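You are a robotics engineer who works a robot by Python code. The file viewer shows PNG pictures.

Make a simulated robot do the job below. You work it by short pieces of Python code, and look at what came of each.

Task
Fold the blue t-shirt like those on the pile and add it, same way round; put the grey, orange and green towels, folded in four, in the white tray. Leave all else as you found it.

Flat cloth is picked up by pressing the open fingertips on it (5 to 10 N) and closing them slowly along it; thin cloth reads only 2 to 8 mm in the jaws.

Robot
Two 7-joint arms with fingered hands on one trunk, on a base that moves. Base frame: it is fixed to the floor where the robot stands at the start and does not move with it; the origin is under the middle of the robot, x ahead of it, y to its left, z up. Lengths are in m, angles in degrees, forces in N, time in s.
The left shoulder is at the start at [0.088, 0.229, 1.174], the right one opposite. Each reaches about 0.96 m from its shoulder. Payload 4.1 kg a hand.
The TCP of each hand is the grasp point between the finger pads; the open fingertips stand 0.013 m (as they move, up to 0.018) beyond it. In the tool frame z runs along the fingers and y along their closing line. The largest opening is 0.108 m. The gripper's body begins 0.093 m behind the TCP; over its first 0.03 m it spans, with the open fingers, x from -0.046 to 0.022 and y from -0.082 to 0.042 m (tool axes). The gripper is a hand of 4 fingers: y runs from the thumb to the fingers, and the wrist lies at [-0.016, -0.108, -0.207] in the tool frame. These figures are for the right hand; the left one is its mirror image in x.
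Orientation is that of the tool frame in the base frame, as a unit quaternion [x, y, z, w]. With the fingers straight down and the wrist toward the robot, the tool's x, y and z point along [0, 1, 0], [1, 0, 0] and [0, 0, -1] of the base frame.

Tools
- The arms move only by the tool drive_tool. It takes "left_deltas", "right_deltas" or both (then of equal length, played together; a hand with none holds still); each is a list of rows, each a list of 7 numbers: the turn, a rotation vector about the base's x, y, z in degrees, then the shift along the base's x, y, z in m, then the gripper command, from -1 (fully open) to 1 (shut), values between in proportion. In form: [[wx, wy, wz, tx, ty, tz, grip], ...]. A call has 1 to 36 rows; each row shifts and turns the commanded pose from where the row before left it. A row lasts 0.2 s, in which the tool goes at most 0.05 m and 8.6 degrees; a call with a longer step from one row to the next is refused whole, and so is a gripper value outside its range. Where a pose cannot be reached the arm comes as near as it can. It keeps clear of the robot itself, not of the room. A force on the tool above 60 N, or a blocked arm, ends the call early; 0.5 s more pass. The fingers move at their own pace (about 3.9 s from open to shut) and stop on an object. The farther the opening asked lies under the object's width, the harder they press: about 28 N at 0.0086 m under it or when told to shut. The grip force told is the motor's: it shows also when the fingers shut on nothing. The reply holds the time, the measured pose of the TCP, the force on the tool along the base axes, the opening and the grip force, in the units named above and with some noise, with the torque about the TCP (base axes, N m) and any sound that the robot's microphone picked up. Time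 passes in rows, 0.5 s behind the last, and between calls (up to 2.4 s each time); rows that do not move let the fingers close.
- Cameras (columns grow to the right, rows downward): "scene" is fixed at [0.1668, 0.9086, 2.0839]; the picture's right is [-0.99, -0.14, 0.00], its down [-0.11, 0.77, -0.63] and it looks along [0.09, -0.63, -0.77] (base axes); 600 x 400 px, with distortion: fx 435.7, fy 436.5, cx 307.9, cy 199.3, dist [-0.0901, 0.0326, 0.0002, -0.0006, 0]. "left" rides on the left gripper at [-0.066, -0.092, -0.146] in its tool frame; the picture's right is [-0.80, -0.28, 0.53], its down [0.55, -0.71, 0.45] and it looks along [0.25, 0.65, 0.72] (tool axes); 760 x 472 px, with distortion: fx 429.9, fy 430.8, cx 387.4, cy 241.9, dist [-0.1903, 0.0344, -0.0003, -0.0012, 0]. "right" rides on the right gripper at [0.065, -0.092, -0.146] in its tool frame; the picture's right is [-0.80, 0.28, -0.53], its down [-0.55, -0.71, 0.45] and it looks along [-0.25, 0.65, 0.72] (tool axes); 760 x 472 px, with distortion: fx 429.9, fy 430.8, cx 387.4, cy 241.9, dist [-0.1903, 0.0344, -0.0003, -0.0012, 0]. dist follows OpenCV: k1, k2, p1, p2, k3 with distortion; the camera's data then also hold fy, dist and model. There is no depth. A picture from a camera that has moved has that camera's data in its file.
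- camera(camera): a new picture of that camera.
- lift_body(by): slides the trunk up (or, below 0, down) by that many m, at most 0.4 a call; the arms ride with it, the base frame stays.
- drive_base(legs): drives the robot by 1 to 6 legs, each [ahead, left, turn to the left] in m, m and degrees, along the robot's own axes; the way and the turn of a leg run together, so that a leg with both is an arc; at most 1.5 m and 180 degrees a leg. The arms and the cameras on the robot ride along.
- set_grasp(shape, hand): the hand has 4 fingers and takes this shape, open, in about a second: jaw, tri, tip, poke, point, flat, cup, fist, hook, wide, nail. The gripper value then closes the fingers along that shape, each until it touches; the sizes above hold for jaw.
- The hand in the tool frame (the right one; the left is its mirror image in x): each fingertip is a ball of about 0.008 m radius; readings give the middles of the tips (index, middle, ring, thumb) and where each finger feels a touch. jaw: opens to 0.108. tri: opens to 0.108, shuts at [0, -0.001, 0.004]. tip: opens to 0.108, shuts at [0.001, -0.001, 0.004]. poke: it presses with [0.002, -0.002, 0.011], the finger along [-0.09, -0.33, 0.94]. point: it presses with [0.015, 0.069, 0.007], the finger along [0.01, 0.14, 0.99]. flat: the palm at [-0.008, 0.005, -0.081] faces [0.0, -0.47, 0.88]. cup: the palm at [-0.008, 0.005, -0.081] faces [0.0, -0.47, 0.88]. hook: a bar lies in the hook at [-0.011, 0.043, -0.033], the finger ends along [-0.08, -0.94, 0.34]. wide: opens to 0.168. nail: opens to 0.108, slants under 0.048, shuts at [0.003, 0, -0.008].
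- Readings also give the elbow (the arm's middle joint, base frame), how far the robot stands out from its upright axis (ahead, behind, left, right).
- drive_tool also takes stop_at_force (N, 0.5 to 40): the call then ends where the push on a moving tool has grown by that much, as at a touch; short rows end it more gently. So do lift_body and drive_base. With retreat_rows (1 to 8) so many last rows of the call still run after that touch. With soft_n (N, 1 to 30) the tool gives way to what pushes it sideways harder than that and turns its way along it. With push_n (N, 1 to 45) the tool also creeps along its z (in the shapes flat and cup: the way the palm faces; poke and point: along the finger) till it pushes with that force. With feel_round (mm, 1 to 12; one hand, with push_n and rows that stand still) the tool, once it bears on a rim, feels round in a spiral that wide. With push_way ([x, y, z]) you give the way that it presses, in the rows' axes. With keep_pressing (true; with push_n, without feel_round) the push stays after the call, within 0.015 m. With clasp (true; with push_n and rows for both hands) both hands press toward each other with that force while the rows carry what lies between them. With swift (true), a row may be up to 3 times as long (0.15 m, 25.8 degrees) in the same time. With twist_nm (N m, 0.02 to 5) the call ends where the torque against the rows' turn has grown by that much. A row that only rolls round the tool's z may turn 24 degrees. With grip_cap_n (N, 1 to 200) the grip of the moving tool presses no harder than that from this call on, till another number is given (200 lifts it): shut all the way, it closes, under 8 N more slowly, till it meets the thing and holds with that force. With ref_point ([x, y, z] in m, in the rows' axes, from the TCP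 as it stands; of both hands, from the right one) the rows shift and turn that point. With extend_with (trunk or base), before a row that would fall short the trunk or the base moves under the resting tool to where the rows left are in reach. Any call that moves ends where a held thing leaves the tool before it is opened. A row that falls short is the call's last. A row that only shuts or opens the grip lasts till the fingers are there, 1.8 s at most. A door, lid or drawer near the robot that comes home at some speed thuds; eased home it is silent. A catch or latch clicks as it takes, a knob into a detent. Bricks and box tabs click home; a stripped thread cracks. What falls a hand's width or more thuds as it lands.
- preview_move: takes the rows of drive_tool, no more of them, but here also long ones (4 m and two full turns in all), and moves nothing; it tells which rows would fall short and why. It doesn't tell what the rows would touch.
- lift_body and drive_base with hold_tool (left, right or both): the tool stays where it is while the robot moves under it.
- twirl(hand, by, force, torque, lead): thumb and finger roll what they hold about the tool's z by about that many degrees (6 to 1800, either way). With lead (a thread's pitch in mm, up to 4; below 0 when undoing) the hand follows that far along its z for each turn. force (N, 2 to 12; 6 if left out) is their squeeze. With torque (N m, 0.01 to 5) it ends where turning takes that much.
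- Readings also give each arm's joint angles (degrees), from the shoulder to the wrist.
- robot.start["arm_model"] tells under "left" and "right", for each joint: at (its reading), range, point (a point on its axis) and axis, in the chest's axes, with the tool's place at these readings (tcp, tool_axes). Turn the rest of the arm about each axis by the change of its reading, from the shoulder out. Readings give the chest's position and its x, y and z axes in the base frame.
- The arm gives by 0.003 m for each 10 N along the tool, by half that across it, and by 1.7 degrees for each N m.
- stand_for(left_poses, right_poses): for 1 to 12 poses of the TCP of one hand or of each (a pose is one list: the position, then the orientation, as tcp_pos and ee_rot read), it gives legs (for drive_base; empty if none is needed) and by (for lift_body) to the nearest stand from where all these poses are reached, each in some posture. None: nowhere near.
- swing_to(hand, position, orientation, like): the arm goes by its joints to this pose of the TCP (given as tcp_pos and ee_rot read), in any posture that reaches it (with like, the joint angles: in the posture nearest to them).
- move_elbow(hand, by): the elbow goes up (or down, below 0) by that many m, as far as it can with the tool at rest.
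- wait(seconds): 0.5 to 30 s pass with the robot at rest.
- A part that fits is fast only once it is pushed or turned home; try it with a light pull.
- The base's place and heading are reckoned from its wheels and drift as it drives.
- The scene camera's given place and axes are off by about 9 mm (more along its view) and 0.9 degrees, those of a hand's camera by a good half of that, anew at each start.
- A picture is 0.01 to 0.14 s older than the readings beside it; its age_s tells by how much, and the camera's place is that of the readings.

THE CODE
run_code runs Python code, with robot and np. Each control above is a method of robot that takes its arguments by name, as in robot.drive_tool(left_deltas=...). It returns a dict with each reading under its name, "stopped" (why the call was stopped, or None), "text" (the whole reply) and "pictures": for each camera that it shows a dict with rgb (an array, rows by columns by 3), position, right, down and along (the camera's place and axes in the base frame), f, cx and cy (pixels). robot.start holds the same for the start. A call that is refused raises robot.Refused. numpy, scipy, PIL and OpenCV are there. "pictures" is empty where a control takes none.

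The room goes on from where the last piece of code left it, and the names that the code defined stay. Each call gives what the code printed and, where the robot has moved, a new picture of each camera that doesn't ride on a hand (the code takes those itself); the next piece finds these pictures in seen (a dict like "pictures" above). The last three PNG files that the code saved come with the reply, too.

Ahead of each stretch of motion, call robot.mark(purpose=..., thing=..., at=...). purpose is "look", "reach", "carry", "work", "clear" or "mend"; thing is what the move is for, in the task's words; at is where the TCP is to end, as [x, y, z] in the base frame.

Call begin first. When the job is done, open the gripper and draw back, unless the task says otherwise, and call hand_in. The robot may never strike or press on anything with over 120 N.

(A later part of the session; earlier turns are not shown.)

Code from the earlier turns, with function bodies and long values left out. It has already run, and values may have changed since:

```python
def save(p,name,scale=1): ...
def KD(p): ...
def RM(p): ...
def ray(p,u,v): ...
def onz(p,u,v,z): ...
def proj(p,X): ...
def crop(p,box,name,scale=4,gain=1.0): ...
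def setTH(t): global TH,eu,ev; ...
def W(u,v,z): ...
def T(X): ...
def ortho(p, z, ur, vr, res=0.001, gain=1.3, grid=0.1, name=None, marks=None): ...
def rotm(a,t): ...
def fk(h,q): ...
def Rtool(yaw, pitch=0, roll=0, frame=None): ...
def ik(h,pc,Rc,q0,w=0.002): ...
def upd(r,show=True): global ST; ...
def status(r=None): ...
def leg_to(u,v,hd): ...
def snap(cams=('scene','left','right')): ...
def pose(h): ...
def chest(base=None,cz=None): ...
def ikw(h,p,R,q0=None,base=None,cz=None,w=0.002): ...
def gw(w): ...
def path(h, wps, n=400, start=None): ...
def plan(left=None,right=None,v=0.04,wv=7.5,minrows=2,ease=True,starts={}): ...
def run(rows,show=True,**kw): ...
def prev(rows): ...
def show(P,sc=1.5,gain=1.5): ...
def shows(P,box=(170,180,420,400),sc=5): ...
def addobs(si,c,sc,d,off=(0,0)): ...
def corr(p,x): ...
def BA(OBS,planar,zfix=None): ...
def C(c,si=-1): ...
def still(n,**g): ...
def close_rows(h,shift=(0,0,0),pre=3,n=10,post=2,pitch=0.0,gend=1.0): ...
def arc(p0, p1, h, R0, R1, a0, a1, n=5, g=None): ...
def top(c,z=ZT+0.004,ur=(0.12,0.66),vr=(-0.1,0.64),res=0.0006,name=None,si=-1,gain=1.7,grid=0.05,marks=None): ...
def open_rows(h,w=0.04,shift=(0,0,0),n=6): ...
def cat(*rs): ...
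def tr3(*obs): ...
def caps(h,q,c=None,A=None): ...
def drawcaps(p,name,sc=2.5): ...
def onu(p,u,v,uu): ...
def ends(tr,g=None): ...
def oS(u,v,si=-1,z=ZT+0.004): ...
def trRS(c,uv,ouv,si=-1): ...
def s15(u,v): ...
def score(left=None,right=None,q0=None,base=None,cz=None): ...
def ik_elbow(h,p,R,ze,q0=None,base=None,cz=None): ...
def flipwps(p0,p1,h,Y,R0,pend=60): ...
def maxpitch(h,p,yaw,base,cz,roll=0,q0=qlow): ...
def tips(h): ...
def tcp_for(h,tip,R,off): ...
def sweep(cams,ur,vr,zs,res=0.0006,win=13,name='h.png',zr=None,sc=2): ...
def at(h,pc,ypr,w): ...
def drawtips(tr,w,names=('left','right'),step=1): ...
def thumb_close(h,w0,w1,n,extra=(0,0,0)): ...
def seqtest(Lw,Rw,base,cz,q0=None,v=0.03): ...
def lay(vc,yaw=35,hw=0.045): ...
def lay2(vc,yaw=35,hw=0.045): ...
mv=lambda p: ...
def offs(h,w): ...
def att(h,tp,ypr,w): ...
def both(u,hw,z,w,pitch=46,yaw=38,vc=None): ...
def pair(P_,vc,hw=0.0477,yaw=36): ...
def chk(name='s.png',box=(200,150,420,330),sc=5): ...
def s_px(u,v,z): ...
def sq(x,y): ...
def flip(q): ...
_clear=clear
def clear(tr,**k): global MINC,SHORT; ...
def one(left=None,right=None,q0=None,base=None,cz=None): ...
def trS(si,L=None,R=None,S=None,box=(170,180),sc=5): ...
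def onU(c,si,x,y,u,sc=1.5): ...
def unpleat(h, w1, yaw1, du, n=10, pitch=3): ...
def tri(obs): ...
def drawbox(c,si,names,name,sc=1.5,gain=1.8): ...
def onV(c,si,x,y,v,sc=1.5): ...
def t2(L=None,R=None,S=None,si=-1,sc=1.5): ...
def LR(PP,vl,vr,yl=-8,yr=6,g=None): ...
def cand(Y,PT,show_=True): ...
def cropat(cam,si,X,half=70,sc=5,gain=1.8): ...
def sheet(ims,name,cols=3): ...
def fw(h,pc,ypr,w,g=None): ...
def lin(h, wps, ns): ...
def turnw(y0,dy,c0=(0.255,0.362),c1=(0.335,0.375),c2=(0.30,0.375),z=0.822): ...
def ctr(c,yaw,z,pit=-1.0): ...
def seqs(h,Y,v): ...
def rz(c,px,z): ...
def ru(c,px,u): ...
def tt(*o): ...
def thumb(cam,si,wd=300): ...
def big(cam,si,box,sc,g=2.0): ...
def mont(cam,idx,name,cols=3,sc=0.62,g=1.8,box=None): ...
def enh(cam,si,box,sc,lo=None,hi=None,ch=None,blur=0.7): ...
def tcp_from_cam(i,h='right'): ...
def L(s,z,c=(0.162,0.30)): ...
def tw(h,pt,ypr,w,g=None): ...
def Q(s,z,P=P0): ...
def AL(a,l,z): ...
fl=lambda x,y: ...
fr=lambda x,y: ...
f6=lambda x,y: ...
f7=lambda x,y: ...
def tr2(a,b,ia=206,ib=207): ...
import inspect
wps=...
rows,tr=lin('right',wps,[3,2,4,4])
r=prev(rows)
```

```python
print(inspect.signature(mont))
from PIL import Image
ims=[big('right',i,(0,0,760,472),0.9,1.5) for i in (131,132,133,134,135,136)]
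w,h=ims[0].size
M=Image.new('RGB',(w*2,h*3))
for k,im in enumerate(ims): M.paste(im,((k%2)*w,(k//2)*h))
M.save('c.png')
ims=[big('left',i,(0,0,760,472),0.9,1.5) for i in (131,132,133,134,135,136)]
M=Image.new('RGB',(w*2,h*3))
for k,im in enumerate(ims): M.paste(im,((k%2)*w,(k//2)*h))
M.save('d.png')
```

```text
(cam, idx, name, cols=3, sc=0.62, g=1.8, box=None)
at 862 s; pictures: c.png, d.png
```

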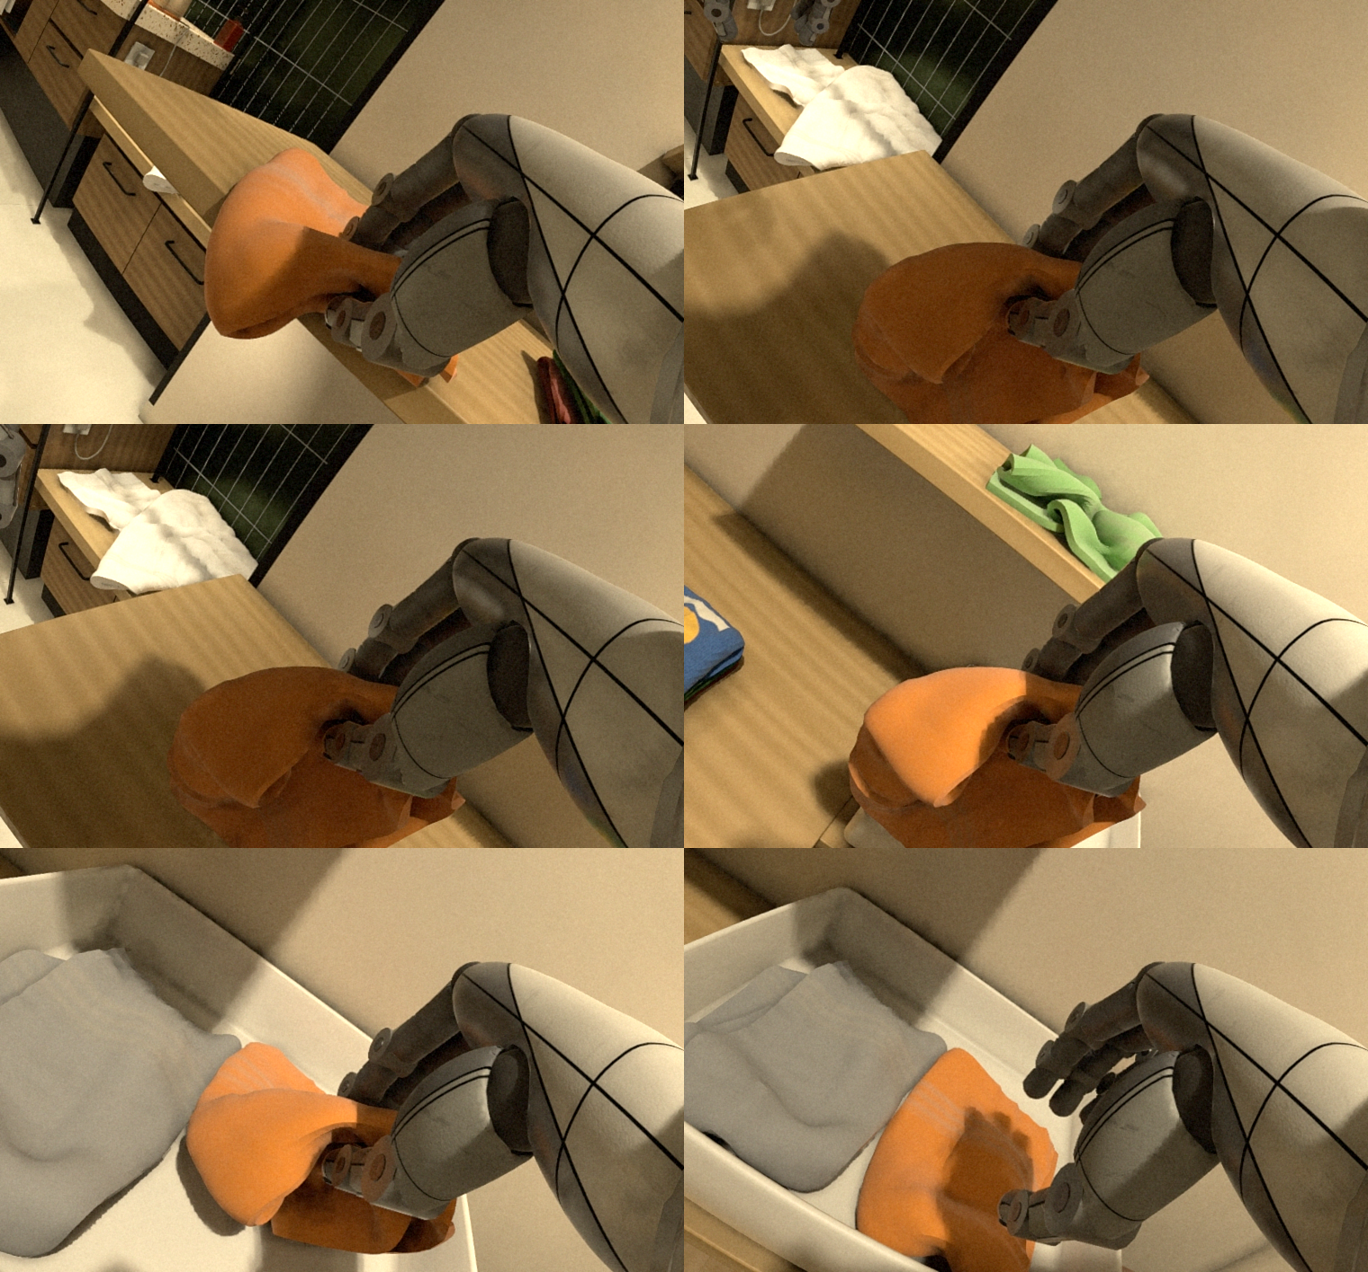

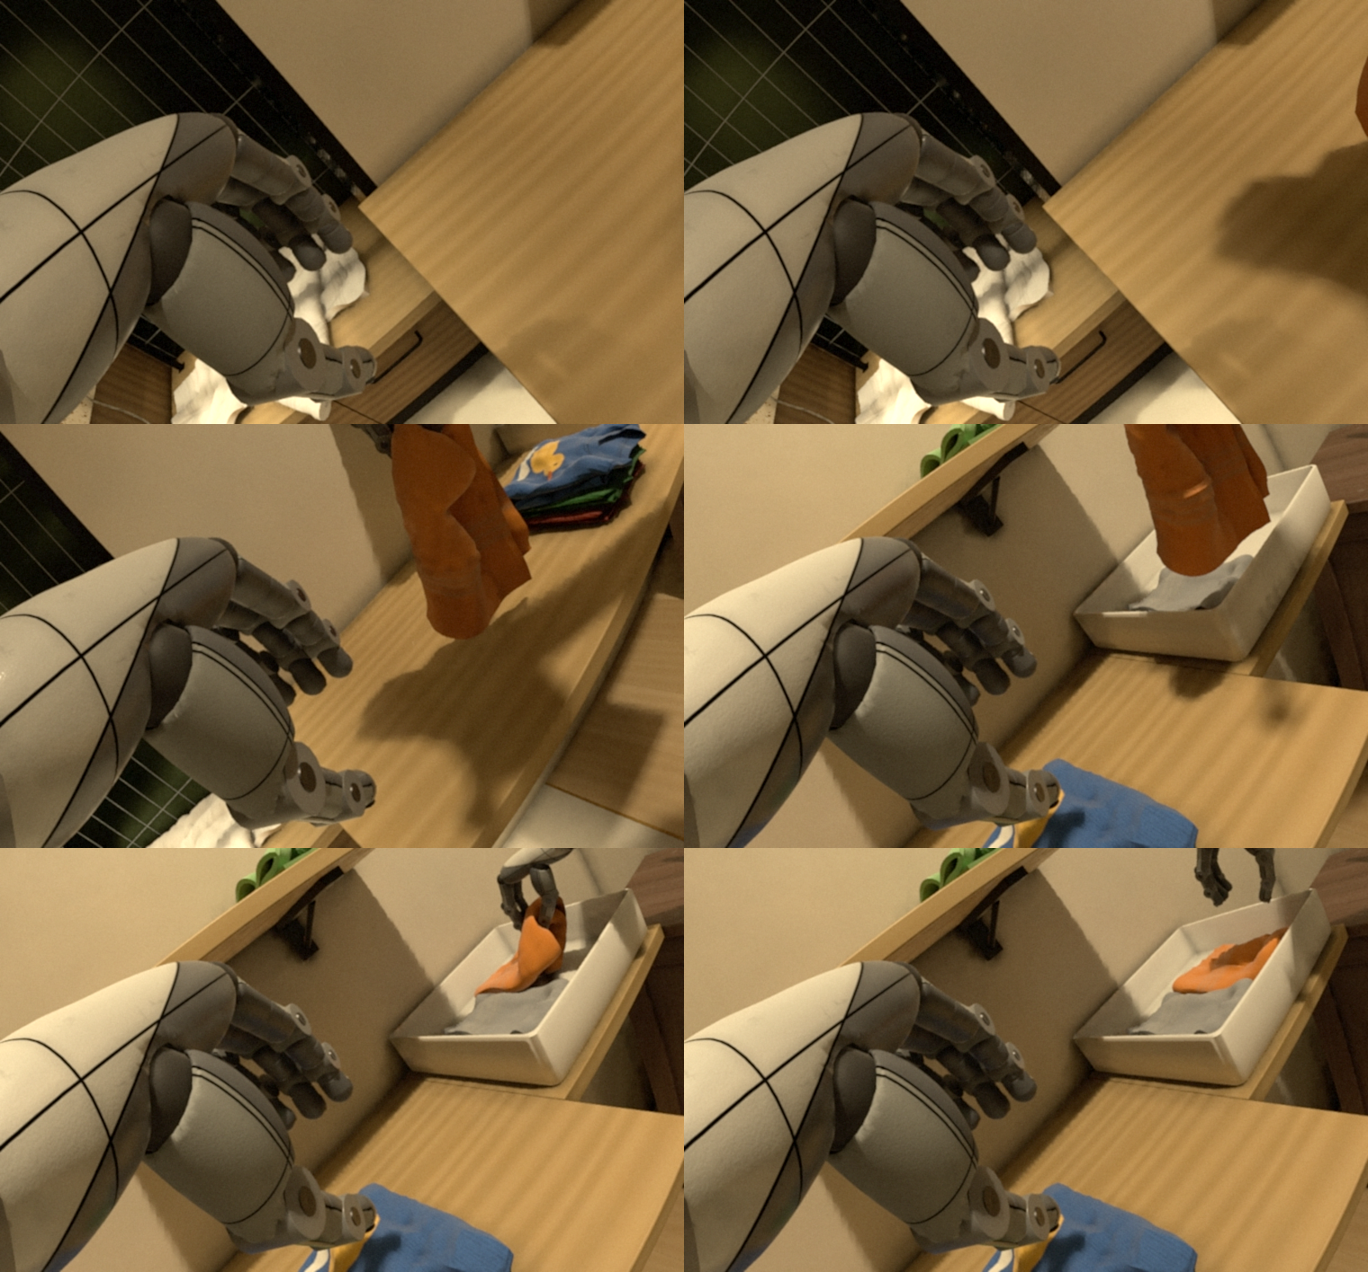

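```python
ims=[big('left',133,(400,0,640,260),2.6,2.2),big('left',134,(450,0,690,260),2.6,2.2)]
M=Image.new('RGB',(sum(i.size[0] for i in ims),ims[0].size[1]));x=0
for im in ims: M.paste(im,(x,0));x+=im.size[0]
M.save('a.png')
big('right',135,(180,180,560,472),3,2.0).save('b.png')
ims=[big('right',i,(0,0,760,472),0.9,1.5) for i in (137,138,139,140)]
M=Image.new('RGB',(w*2,h*2))
for k,im in enumerate(ims): M.paste(im,((k%2)*w,(k//2)*h))
M.save('c.png')
```

```text
at 862 s; pictures: a.png, b.png, c.png
```

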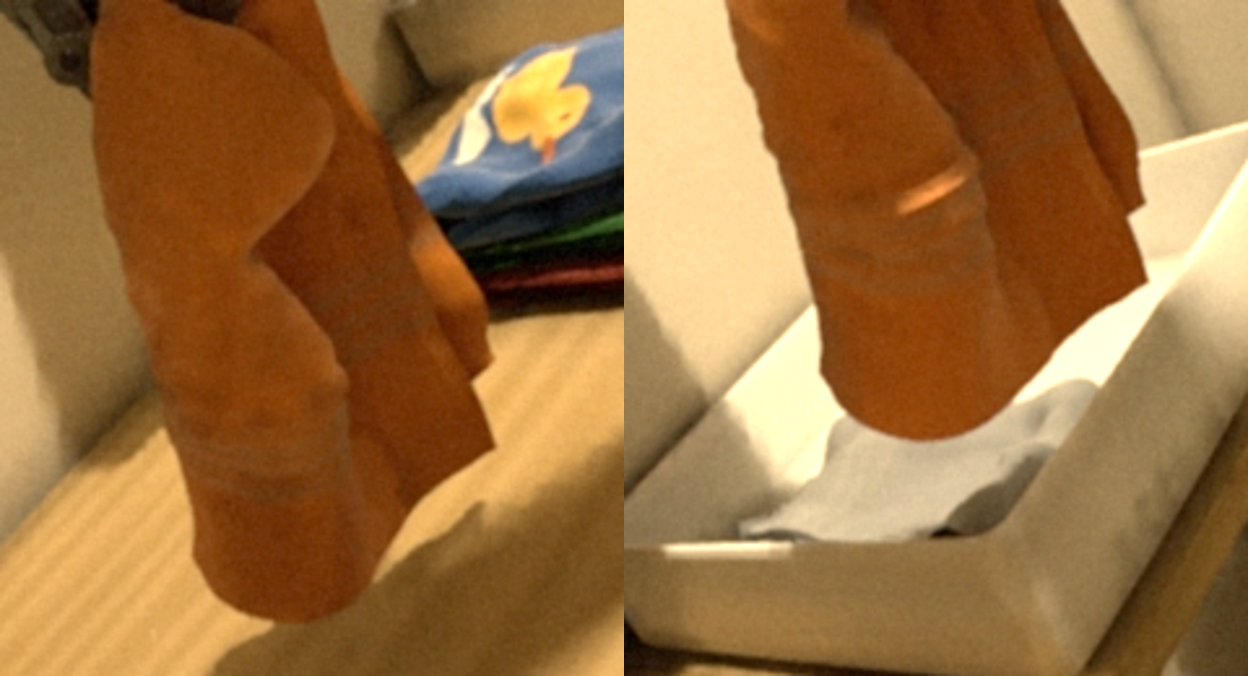

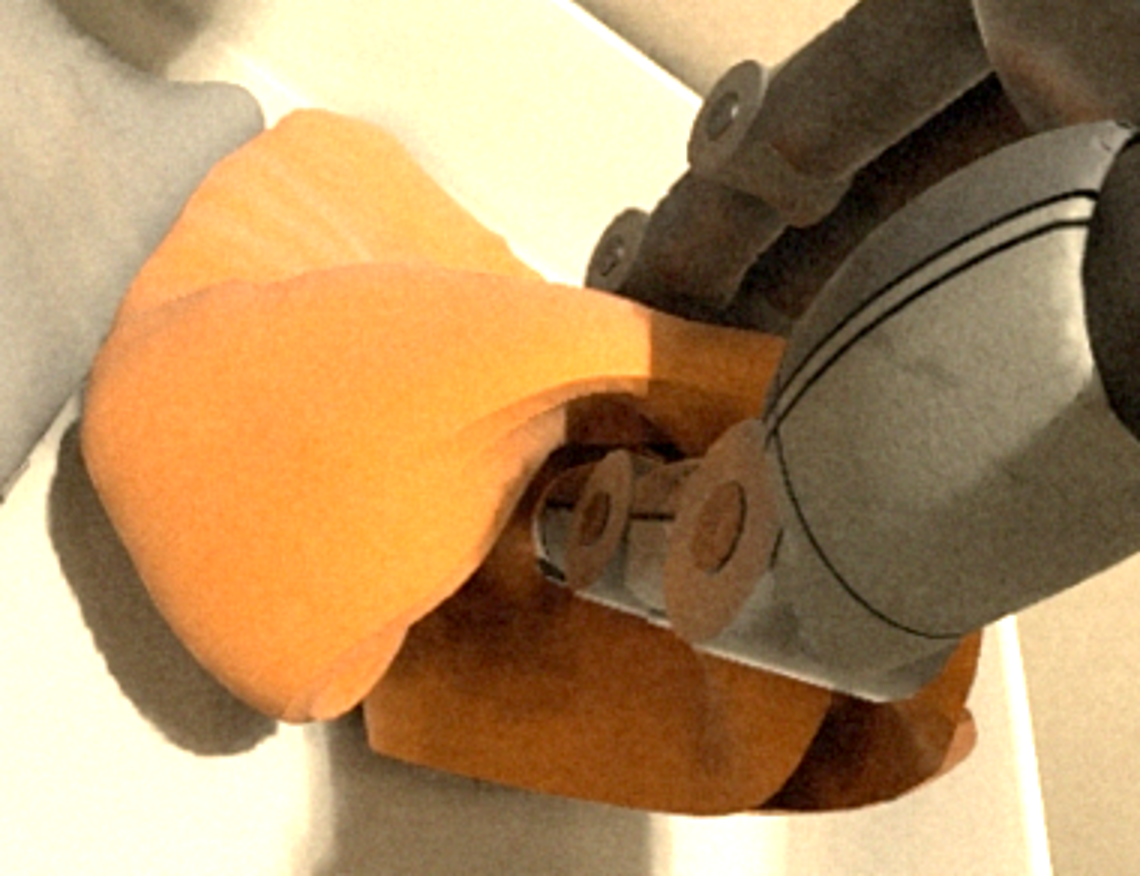

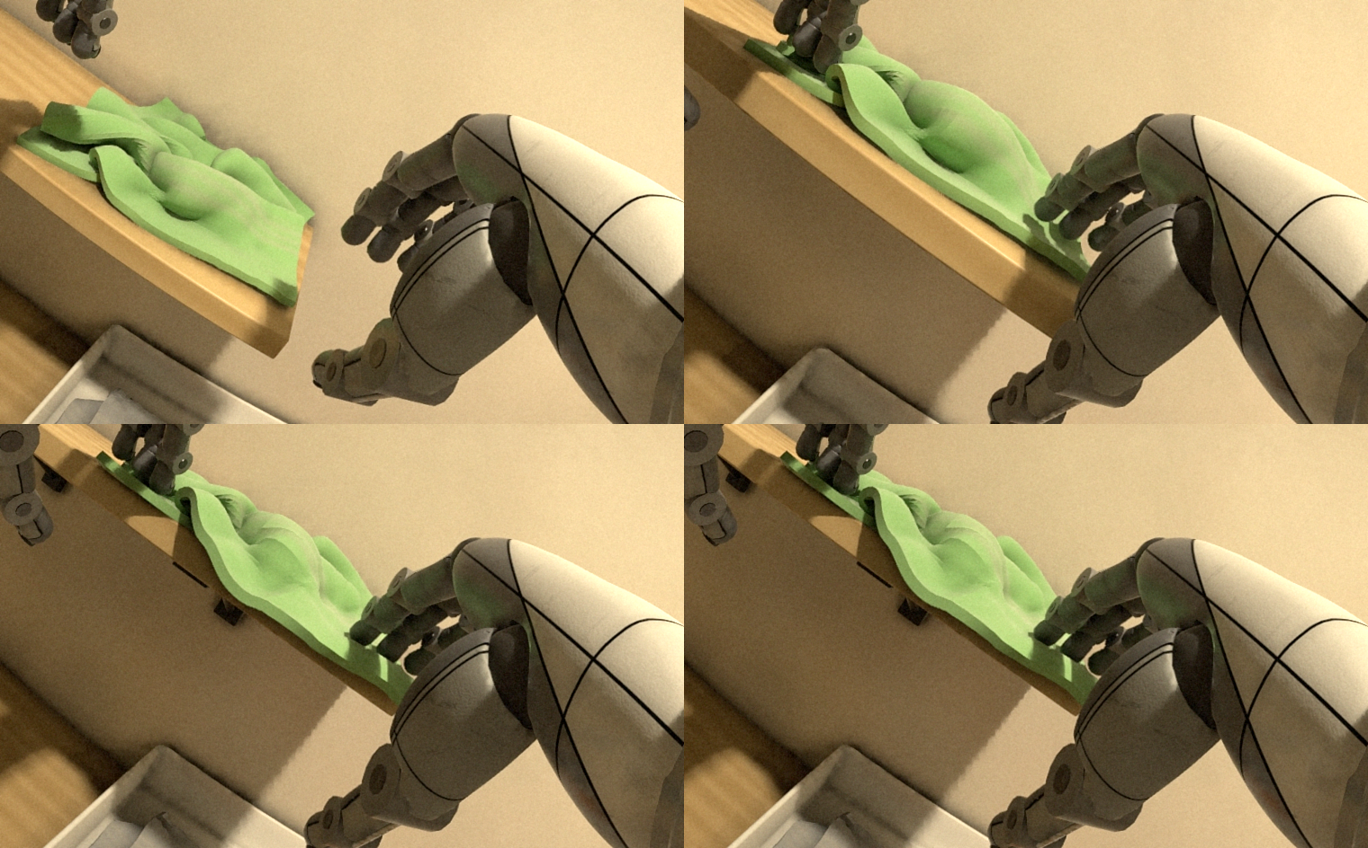

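```python
print(type(tr), tr.keys(), tr['right'][0])
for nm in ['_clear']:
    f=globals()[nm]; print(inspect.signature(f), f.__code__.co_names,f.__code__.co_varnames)
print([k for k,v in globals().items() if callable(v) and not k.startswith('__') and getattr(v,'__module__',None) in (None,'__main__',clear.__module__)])
import dis
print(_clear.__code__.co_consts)
```

```text
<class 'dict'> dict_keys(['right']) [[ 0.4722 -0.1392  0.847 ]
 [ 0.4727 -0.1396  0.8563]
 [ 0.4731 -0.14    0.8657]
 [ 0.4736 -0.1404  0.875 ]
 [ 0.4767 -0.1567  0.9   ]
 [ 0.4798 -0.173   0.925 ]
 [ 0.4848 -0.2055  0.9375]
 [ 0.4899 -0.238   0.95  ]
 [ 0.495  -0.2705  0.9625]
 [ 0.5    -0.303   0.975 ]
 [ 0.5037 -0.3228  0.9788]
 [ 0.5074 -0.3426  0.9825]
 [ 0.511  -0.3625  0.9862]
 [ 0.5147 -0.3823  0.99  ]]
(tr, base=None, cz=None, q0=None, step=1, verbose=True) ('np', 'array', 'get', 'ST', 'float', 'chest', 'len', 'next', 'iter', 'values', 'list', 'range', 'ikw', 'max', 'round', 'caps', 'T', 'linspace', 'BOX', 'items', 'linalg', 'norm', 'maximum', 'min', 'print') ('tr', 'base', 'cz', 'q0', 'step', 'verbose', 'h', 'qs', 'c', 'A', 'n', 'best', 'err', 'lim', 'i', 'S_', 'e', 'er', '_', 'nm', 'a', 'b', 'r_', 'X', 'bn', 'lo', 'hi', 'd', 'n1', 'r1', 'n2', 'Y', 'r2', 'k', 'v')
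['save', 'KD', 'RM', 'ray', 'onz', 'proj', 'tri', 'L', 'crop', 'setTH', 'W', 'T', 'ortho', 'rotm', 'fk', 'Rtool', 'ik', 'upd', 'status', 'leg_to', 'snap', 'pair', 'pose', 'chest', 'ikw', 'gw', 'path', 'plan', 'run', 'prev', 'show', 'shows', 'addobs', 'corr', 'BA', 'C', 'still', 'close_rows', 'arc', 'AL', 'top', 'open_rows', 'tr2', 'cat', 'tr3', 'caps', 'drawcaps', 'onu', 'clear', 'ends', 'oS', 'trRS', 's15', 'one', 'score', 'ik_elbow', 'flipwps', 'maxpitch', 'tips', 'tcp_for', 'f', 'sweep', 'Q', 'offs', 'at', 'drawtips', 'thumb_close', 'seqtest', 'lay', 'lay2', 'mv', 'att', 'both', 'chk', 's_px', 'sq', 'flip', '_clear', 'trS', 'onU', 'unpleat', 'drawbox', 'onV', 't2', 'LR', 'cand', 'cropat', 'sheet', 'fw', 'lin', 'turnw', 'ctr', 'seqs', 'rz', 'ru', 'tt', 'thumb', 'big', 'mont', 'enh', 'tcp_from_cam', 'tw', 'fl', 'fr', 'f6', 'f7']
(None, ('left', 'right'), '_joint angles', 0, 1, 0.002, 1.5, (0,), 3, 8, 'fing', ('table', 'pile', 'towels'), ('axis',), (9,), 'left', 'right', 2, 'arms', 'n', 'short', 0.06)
at 862 s; pictures: none, as the robot has not moved
```

```python
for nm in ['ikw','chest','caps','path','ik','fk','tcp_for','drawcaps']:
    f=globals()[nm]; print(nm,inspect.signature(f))
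print(type(tr['right']), getattr(tr['right'],'shape',None), len(tr['right']))
for x in tr['right']: print(np.shape(x))
am=robot.start['arm_model']
for h in ('left','right'):
    print(h,[j['range'] for j in am[h]['joints']] if 'joints' in am[h] else am[h])
```

```text
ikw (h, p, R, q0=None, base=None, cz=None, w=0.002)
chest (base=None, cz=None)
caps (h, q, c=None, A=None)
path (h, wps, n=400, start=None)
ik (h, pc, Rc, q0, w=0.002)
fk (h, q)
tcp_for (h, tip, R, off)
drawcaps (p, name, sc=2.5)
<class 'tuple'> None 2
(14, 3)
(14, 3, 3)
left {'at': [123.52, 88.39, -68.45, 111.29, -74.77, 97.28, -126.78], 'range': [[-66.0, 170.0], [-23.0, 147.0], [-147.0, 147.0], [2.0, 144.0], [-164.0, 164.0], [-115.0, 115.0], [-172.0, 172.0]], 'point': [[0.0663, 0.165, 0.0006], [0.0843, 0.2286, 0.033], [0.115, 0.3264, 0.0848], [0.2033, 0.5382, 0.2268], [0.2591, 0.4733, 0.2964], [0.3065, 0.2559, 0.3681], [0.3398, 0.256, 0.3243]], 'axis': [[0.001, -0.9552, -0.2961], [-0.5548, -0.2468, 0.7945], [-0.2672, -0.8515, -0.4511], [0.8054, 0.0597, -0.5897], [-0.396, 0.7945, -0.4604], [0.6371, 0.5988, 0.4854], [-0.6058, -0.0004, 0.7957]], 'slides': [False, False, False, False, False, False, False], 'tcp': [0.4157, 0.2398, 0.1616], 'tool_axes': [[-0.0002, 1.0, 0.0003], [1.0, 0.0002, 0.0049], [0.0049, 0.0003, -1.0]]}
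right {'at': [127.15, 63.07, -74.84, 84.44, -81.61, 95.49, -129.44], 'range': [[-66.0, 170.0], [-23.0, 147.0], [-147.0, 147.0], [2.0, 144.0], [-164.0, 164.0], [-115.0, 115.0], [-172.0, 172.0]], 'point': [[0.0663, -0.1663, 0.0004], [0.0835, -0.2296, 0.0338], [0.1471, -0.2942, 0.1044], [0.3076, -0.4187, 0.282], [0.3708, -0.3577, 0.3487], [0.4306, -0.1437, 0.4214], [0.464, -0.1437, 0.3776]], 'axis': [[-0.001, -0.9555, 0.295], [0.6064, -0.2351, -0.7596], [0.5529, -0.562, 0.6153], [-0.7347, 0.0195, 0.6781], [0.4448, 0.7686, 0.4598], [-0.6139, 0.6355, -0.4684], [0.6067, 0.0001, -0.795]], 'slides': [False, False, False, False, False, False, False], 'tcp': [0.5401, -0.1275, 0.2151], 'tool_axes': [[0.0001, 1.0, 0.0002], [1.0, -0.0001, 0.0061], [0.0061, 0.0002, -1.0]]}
at 862 s; pictures: none, as the robot has not moved
```

```python
from scipy.spatial.transform import Rotation as Rot, Slerp
def mktr(h,wps,n=6,start=True):
    p0,R0=pose(h)[:2]
    Ps=[];Rs=[]
    pts=[(np.array(W(*w[0])),Rtool(*w[1])) for w in wps]
    if start: pts=[(np.array(p0),np.array(R0))]+pts
    for (a,Ra),(b,Rb) in zip(pts[:-1],pts[1:]):
        s=Slerp([0,1],Rot.from_matrix([Ra,Rb]))
        for t in np.linspace(0,1,n+1)[1:]:
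            Ps.append(a+(b-a)*t);Rs.append(s(t).as_matrix())
    return (np.array(Ps),np.array(Rs))
print(pose('right'))
for yaw in (-45,-60,-75):
  for pit in (10,25,40):
    t={'right':mktr('right',[((0.44,-0.44,0.95),(yaw,pit,0)),((0.45,-0.43,0.865),(yaw,pit,0)),((0.45,-0.36,0.91),(yaw,pit,0)),((0.45,-0.28,0.865),(yaw,pit,0))])}
    print(yaw,pit,end=' ');clear(t)
```

```text
(array([ 0.515 , -0.3827,  0.9874]), array([[-0.2235,  0.9734,  0.0499],
       [ 0.9747,  0.2232,  0.0113],
       [-0.0001,  0.0512, -0.9987]]))
-45 10 n 24 short {} {('right', 'shelf'): ((-0.014), 'wrist', 19), ('right', 'brk2'): ((0.021), 'wrist', 22), ('right', 'trayL'): ((0.045), 'fing', 23)} {'right': array([  62.,   39.,  -49.,   81., -158.,   97.,  -96.])}
-45 25 n 24 short {} {('right', 'shelf'): ((0.02), 'wrist', 17), ('right', 'brk2'): ((0.053), 'wrist', 18), ('right', 'trayL'): ((0.032), 'palm', 23), ('right', 'trayF'): ((0.051), 'flange', 11)} {'right': array([  68.,   40.,  -67.,   85., -163.,   99.,  -81.])}
-45 40 n 24 short {} {('right', 'shelf'): ((0.052), 'wrist', 5), ('right', 'trayL'): ((0.012), 'palm', 23), ('right', 'trayF'): ((0.01), 'flange', 11)} {'right': array([  82.,   35.,  -95.,   83., -159.,  102.,  -61.])}
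-60 10 n 24 short {} {('right', 'shelf'): ((-0.039), 'wrist', 18), ('right', 'brk2'): ((-0.005), 'wrist', 21), ('right', 'trayL'): ((0.044), 'palm', 23)} {'right': array([  65.,   34.,  -50.,   72., -160.,  106.,  -87.])}
-60 25 n 24 short {} {('right', 'shelf'): ((-0.01), 'wrist', 17), ('right', 'brk2'): ((0.018), 'wrist', 17), ('right', 'trayL'): ((0.029), 'palm', 23), ('right', 'trayF'): ((0.058), 'flange', 11)} {'right': array([  70.,   33.,  -66.,   74., -163.,  109.,  -77.])}
-60 40 n 24 short {} {('right', 'shelf'): ((0.015), 'wrist', 5), ('right', 'pile'): ((0.046), 'wrist', 23), ('right', 'brk2'): ((0.046), 'wrist', 5), ('right', 'trayL'): ((0.011), 'palm', 23), ('right', 'trayF'): ((0.011), 'wrist', 11)} {'right': array([  77.,   28.,  -84.,   70., -162.,  112.,  -66.])}
-75 10 n 24 short {} {('right', 'shelf'): ((-0.045), 'wrist', 5), ('right', 'brk2'): ((-0.036), 'wrist', 20), ('right', 'trayL'): ((0.042), 'palm', 23), ('right', 'brk2b'): ((0.027), 'cam', 17)} {'right': array([  69.,   29.,  -51.,   61., -159.,  112.,  -78.])}
-75 25 n 24 short {} {('right', 'shelf'): ((-0.045), 'wrist', 5), ('right', 'brk2'): ((-0.025), 'wrist', 17), ('right', 'trayL'): ((0.027), 'palm', 23), ('right', 'brk2b'): ((0.05), 'cam', 5)} {'right': array([  74.,   26.,  -68.,   58., -159.,  114.,  -71.])}
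-75 40 n 24 short {} {('right', 'shelf'): ((-0.011), 'wrist', 5), ('right', 'pile'): ((0.028), 'wrist', 23), ('right', 'brk2'): ((-0.007), 'wrist', 5), ('right', 'trayL'): ((0.011), 'cam', 11), ('right', 'trayF'): ((0.028), 'wrist', 11)} {'right': array([  81.,   19.,  -89.,   50., -152.,  114.,  -63.])}
at 862 s; pictures: none, as the robot has not moved
```

```python
big('right',214,(280,170,470,472),3.6,2.4).save('a.png')
ims=[]
for i in (209,210,211,212,213):
    print(i,np.round(tcp_from_cam(i)[0] if isinstance(tcp_from_cam(i),tuple) else tcp_from_cam(i),3))
    ims.append(big('right',i,(0,0,760,472),0.85,1.8))
w,h=ims[0].size
M=Image.new('RGB',(w*2,h*3))
for k,im in enumerate(ims): M.paste(im,((k%2)*w,(k//2)*h))
M.save('c.png')
for yaw,pit in ((-45,28),(-45,32),(-50,32),(-40,28)):
    t={'right':mktr('right',[((0.44,-0.43,0.925),(yaw,pit,0)),((0.455,-0.425,0.862),(yaw,pit,0)),((0.46,-0.40,0.915),(yaw,pit,0)),((0.47,-0.33,0.905),(yaw,pit,0)),((0.475,-0.285,0.86),(yaw,pit,0))])}
    print(yaw,pit,end=' ');clear(t)
```

```text
209 [ 0.412 -0.376  0.853]
210 [ 0.382 -0.388  0.939]
211 [ 0.433 -0.313  0.851]
212 [ 0.443 -0.294  0.852]
213 [ 0.388 -0.384  0.938]
-45 28 n 30 short {} {('right', 'shelf'): ((0.013), 'wrist', 23), ('right', 'brk2'): ((0.038), 'wrist', 23), ('right', 'trayL'): ((0.025), 'palm', 29), ('right', 'trayF'): ((0.041), 'flange', 11)} {'right': array([  71.,   38.,  -73.,   79., -163.,   95.,  -79.])}
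-45 32 n 30 short {} {('right', 'shelf'): ((0.025), 'wrist', 23), ('right', 'brk2'): ((0.046), 'wrist', 23), ('right', 'trayL'): ((0.019), 'palm', 29), ('right', 'trayF'): ((0.03), 'flange', 11)} {'right': array([  74.,   37.,  -80.,   79., -163.,   96.,  -74.])}
-50 32 n 30 short {} {('right', 'shelf'): ((0.017), 'wrist', 21), ('right', 'brk2'): ((0.037), 'wrist', 23), ('right', 'trayL'): ((0.018), 'palm', 29), ('right', 'trayF'): ((0.032), 'flange', 11)} {'right': array([  74.,   35.,  -78.,   75., -163.,  100.,  -74.])}
-40 28 n 30 short {} {('right', 'shelf'): ((0.02), 'wrist', 23), ('right', 'brk2'): ((0.048), 'wrist', 23), ('right', 'trayL'): ((0.027), 'palm', 29), ('right', 'trayF'): ((0.04), 'flange', 11)} {'right': array([  71.,   40.,  -74.,   82., -163.,   91.,  -80.])}
at 862 s; pictures: a.png, c.png
```

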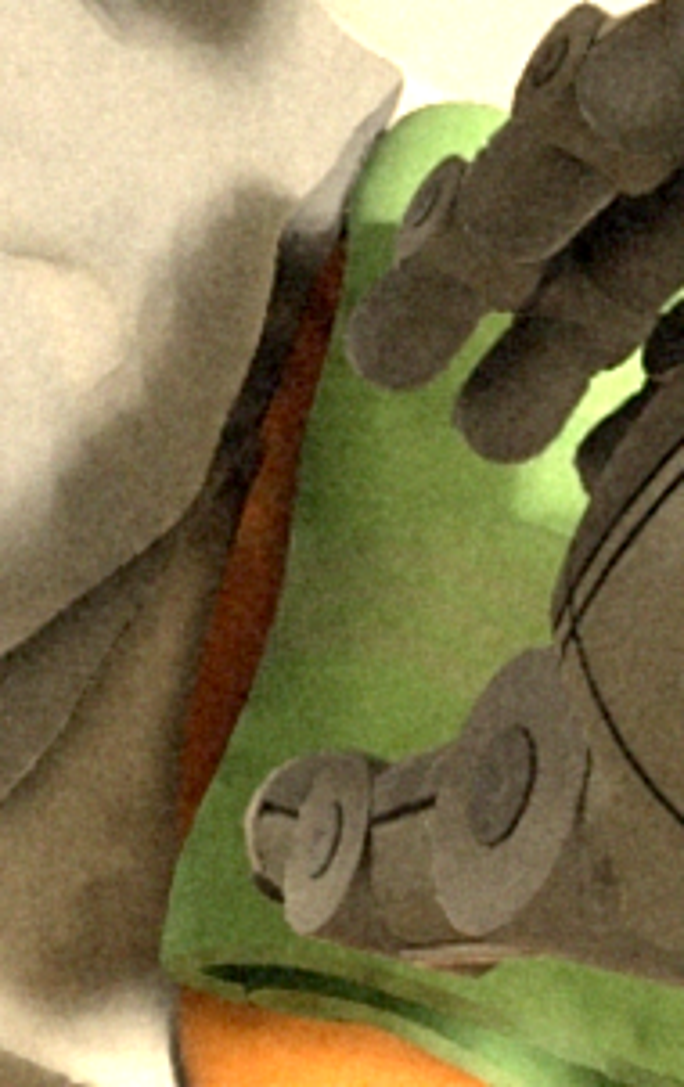

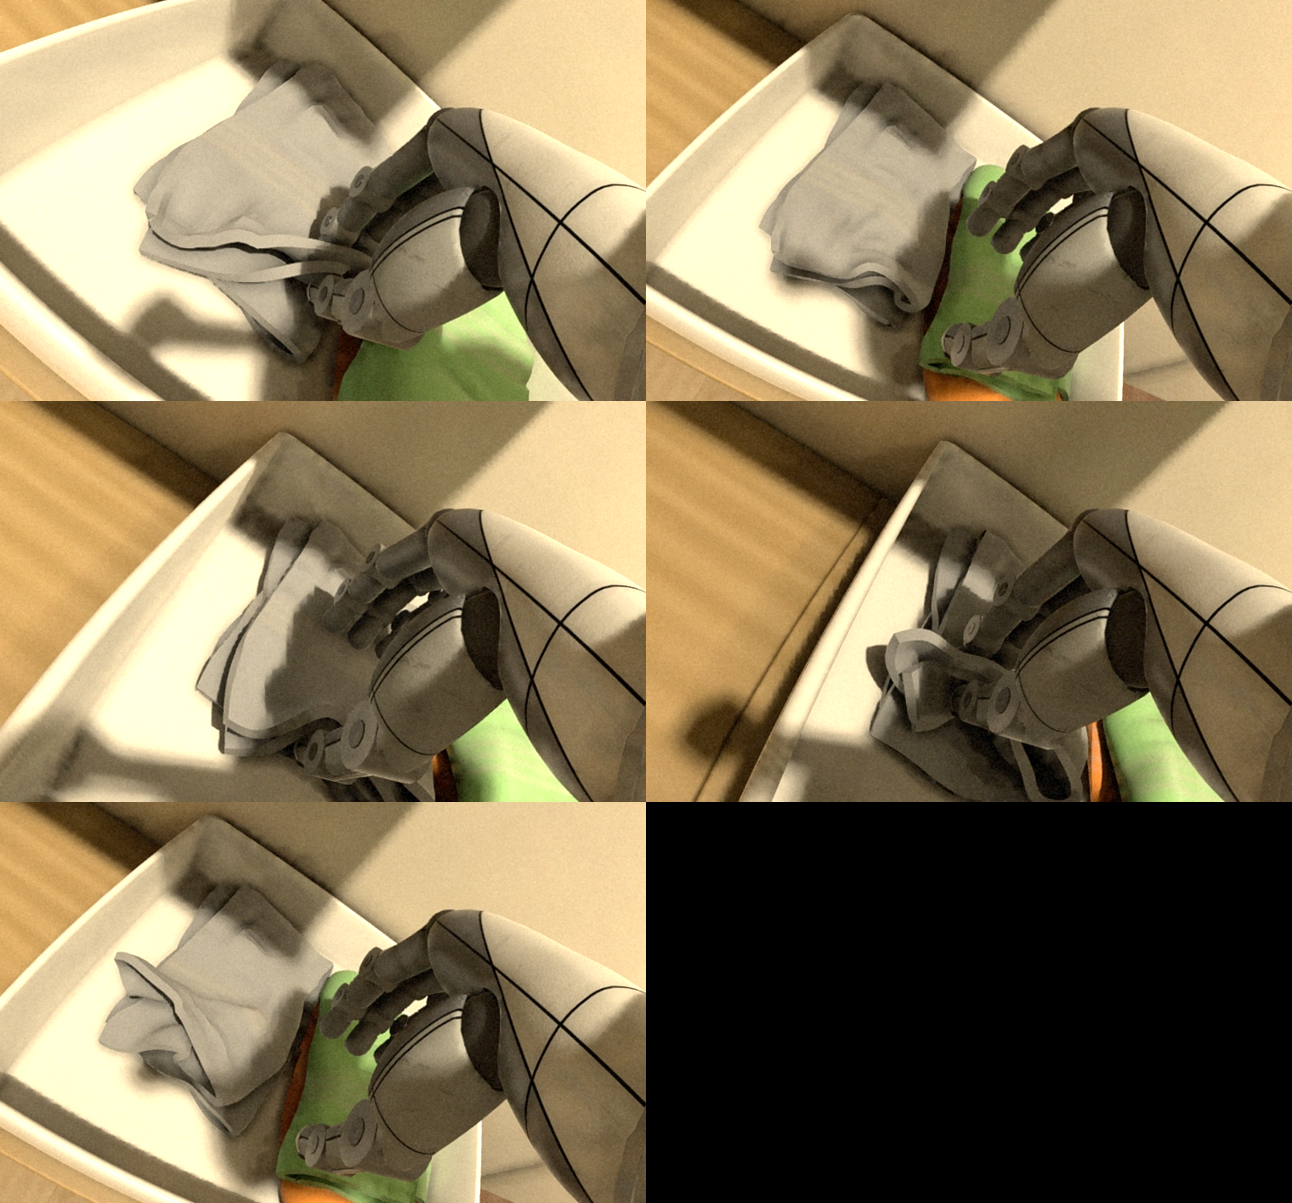

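```python
Y,PI=-42,32
g5=gw(0.05)
wps=[([0.405,-0.475,0.965],Rtool(-24,18,0),g5),
     ([0.44,-0.43,0.92],Rtool(Y,PI,0),g5),
     ([0.455,-0.425,0.865],Rtool(Y,PI,0),g5),
     ([0.46,-0.40,0.915],Rtool(Y,PI,0),g5),
     ([0.47,-0.33,0.905],Rtool(Y,PI,0),g5),
     ([0.475,-0.285,0.86],Rtool(Y,PI-3,0),g5)]
rows,tr=lin('right',wps,[5,5,3,3,3,3])
clear(tr); r=prev(rows); print(r['text'])
```

```text
n 23 short {} {('right', 'shelf'): ((0.029), 'wrist', 18), ('right', 'brk2'): ((0.052), 'wrist', 19), ('right', 'trayL'): ((0.024), 'palm', 22), ('right', 'trayF'): ((0.033), 'flange', 13)} {'right': array([  75.,   39.,  -80.,   80., -160.,   92.,  -75.])}
22 rows; every row is in reach
right fingertips at the last pose, as now bent (base frame): [[0.571, -0.133, 0.872], [0.563, -0.149, 0.872], [0.554, -0.166, 0.876], [0.513, -0.119, 0.842]]
every row is in reach
right fingertips at the last pose, as now bent (base frame): [[0.571, -0.133, 0.872], [0.563, -0.149, 0.872], [0.554, -0.166, 0.876], [0.513, -0.119, 0.842]]
at 862 s; pictures: scene
```

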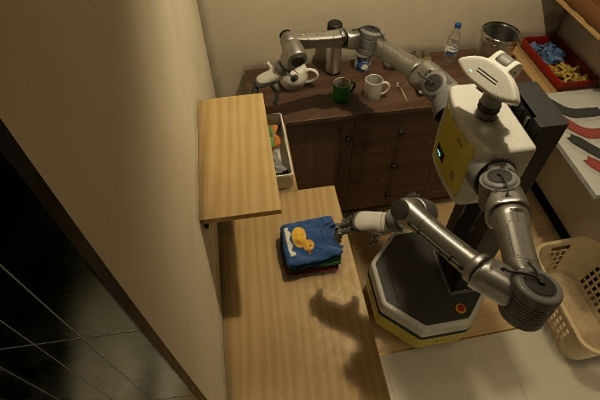

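```python
wps=[([0.405,-0.475,0.96],Rtool(-24,17,0),g5),
     ([0.445,-0.425,0.912],Rtool(Y,29,0),g5)]
rows,tr=lin('right',wps,[5,5])
clear(tr); r=prev(rows)
if MINC>0.02 and 'every row' in r['text']:
    robot.mark(purpose='mend',thing='green towel',at=list(W(0.445,-0.425,0.912)))
    run(rows); print(tips('right'))
    P=snap(); show(P)
```

```text
n 11 short {} {('right', 'shelf'): ((0.042), 'wrist', 10)} {'right': array([  64.,   59.,  -64.,   95., -163.,   88.,  -87.])}
10 rows; every row is in reach
right fingertips at the last pose, as now bent (base frame): [[0.584, -0.275, 0.923], [0.576, -0.291, 0.924], [0.567, -0.308, 0.928], [0.526, -0.261, 0.894]]
t=864.5 stopped=None
 L uvz=[0.1763 0.1689 1.0216] w=0.0801 gf=0.0 F=[-1.3 -1.  -1.2] q=[  82   93  -71  139 -116   52 -120] elb=[-0.09  0.54  1.27]
 R uvz=[ 0.4441 -0.424   0.9125] w=0.0484 gf=0.0 F=[1.8 0.5 0.9] q=[  62   59  -61   96 -164   90  -88] elb=[ 0.06 -0.55  1.12]
 base uv=[-0.304 -0.046] hd=17.5 chest z=1.156
[array([ 0.4723, -0.4377,  0.9231]), array([ 0.4605, -0.4508,  0.9235]), array([ 0.4465, -0.4643,  0.9282]), array([ 0.4212, -0.4077,  0.8938])]
snap 217
at 865 s; pictures: scene, l.png, r.png
```

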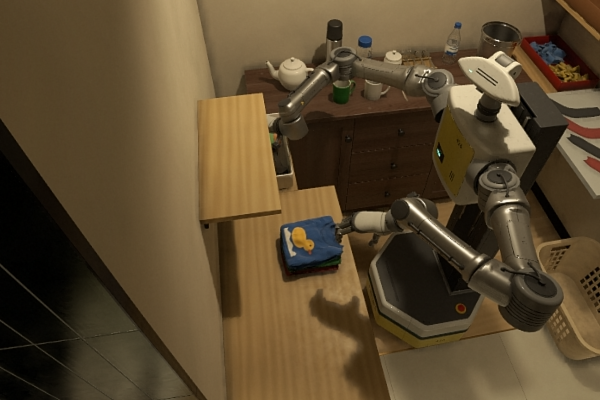

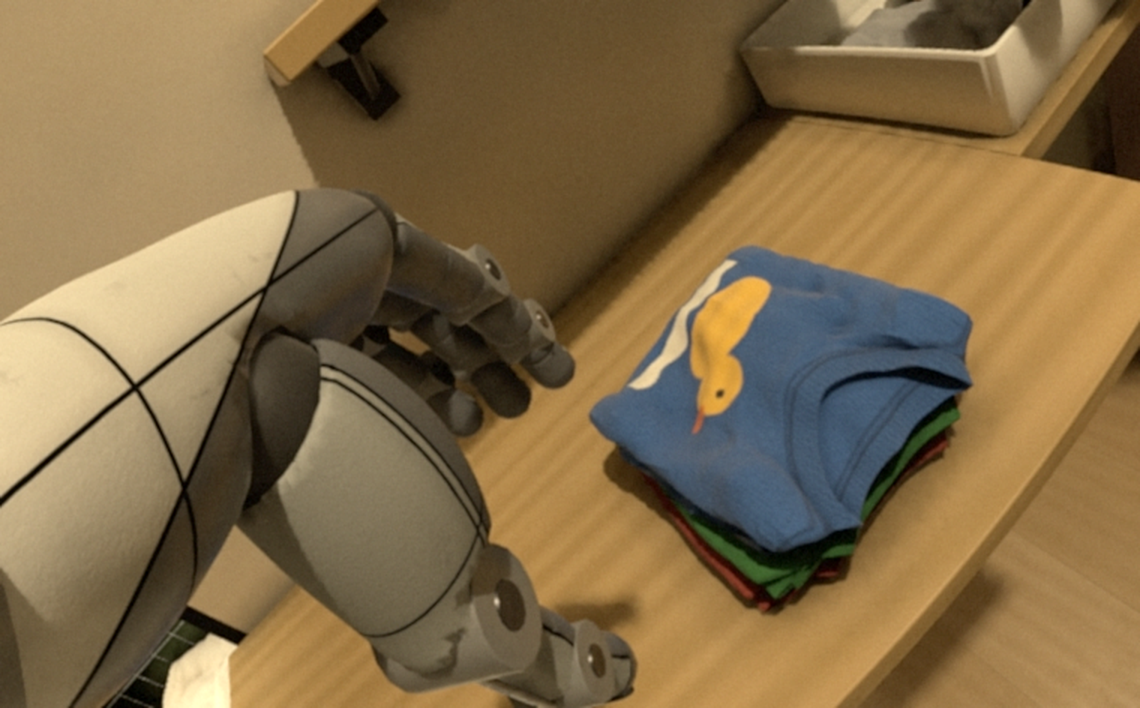

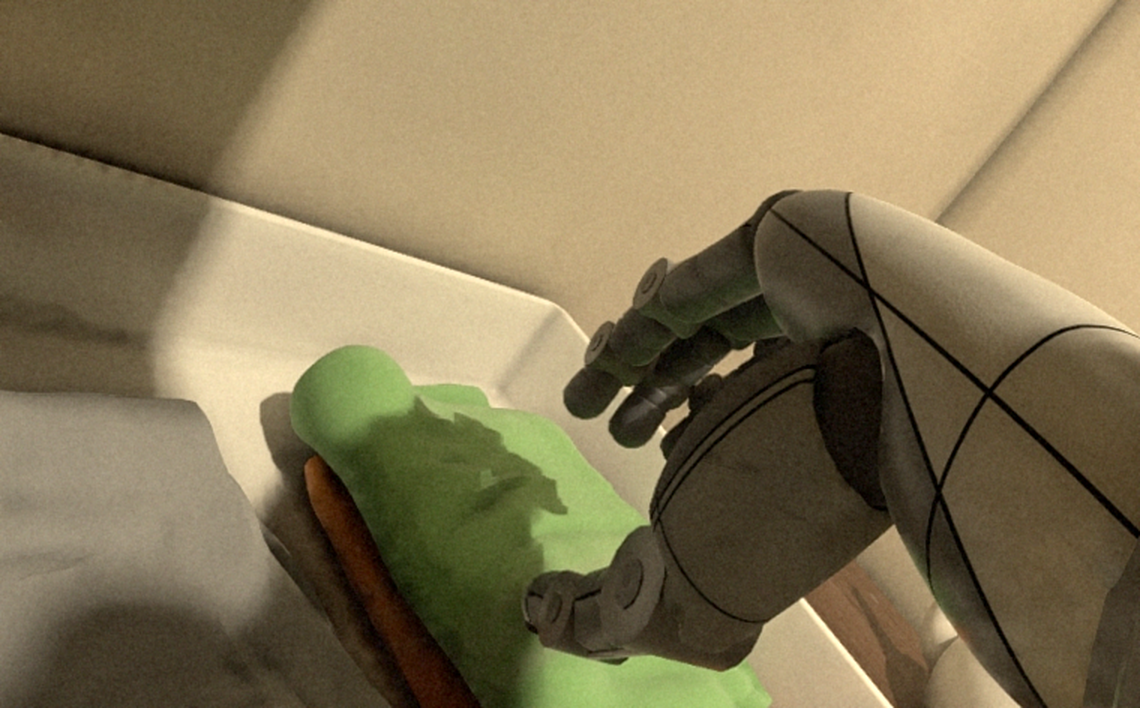

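```python
import cv2
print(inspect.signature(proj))
def section(u,views,vr=(-0.36,-0.47),zr=(0.815,0.895),res=0.00025):
    vs=np.arange(vr[0],vr[1],-res); zs=np.arange(zr[1],zr[0],-res)
    V,Z=np.meshgrid(vs,zs)
    X=np.array([W(u,0,0)])+V.reshape(-1,1)*(np.array(W(0,1,0))-np.array(W(0,0,0)))+Z.reshape(-1,1)*np.array([0,0,1.])
    outs=[]
    for si in views:
        c=C('right',si)
        px=np.array(proj(c,X)).reshape(V.shape+(2,)).astype(np.float32)
        im=cv2.remap(np.array(c['rgb']),px[...,0],px[...,1],cv2.INTER_LINEAR)
        im=np.clip(255*(im/255.*1.8)**0.75,0,255).astype(np.uint8).copy()
        for v in np.arange(-0.37,-0.47,-0.01):
            x=int((vr[0]-v)/res); cv2.line(im,(x,0),(x,im.shape[0]),(255,255,255) if abs(v+0.40)<1e-6 else (120,120,200),1)
        for z in np.arange(0.82,0.895,0.01):
            y=int((zr[1]-z)/res); cv2.line(im,(0,y),(im.shape[1],y),(255,255,255) if abs(z-0.85)<1e-6 else (120,120,200),1)
        cv2.putText(im,f'{si} u={u}',(3,14),0,0.5,(255,255,0),1)
        outs.append(im)
    return outs
rows_=[np.hstack(section(u,[216,214,217])) for u in (0.43,0.45,0.47)]
Image.fromarray(np.vstack(rows_)).save('a.png')
print(tri([('right',216,360/1.5,199/1.5),('right',217,360/1.5,346/1.5)]))
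```

```text
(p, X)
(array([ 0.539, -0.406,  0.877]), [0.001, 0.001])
at 865 s; pictures: a.png
```

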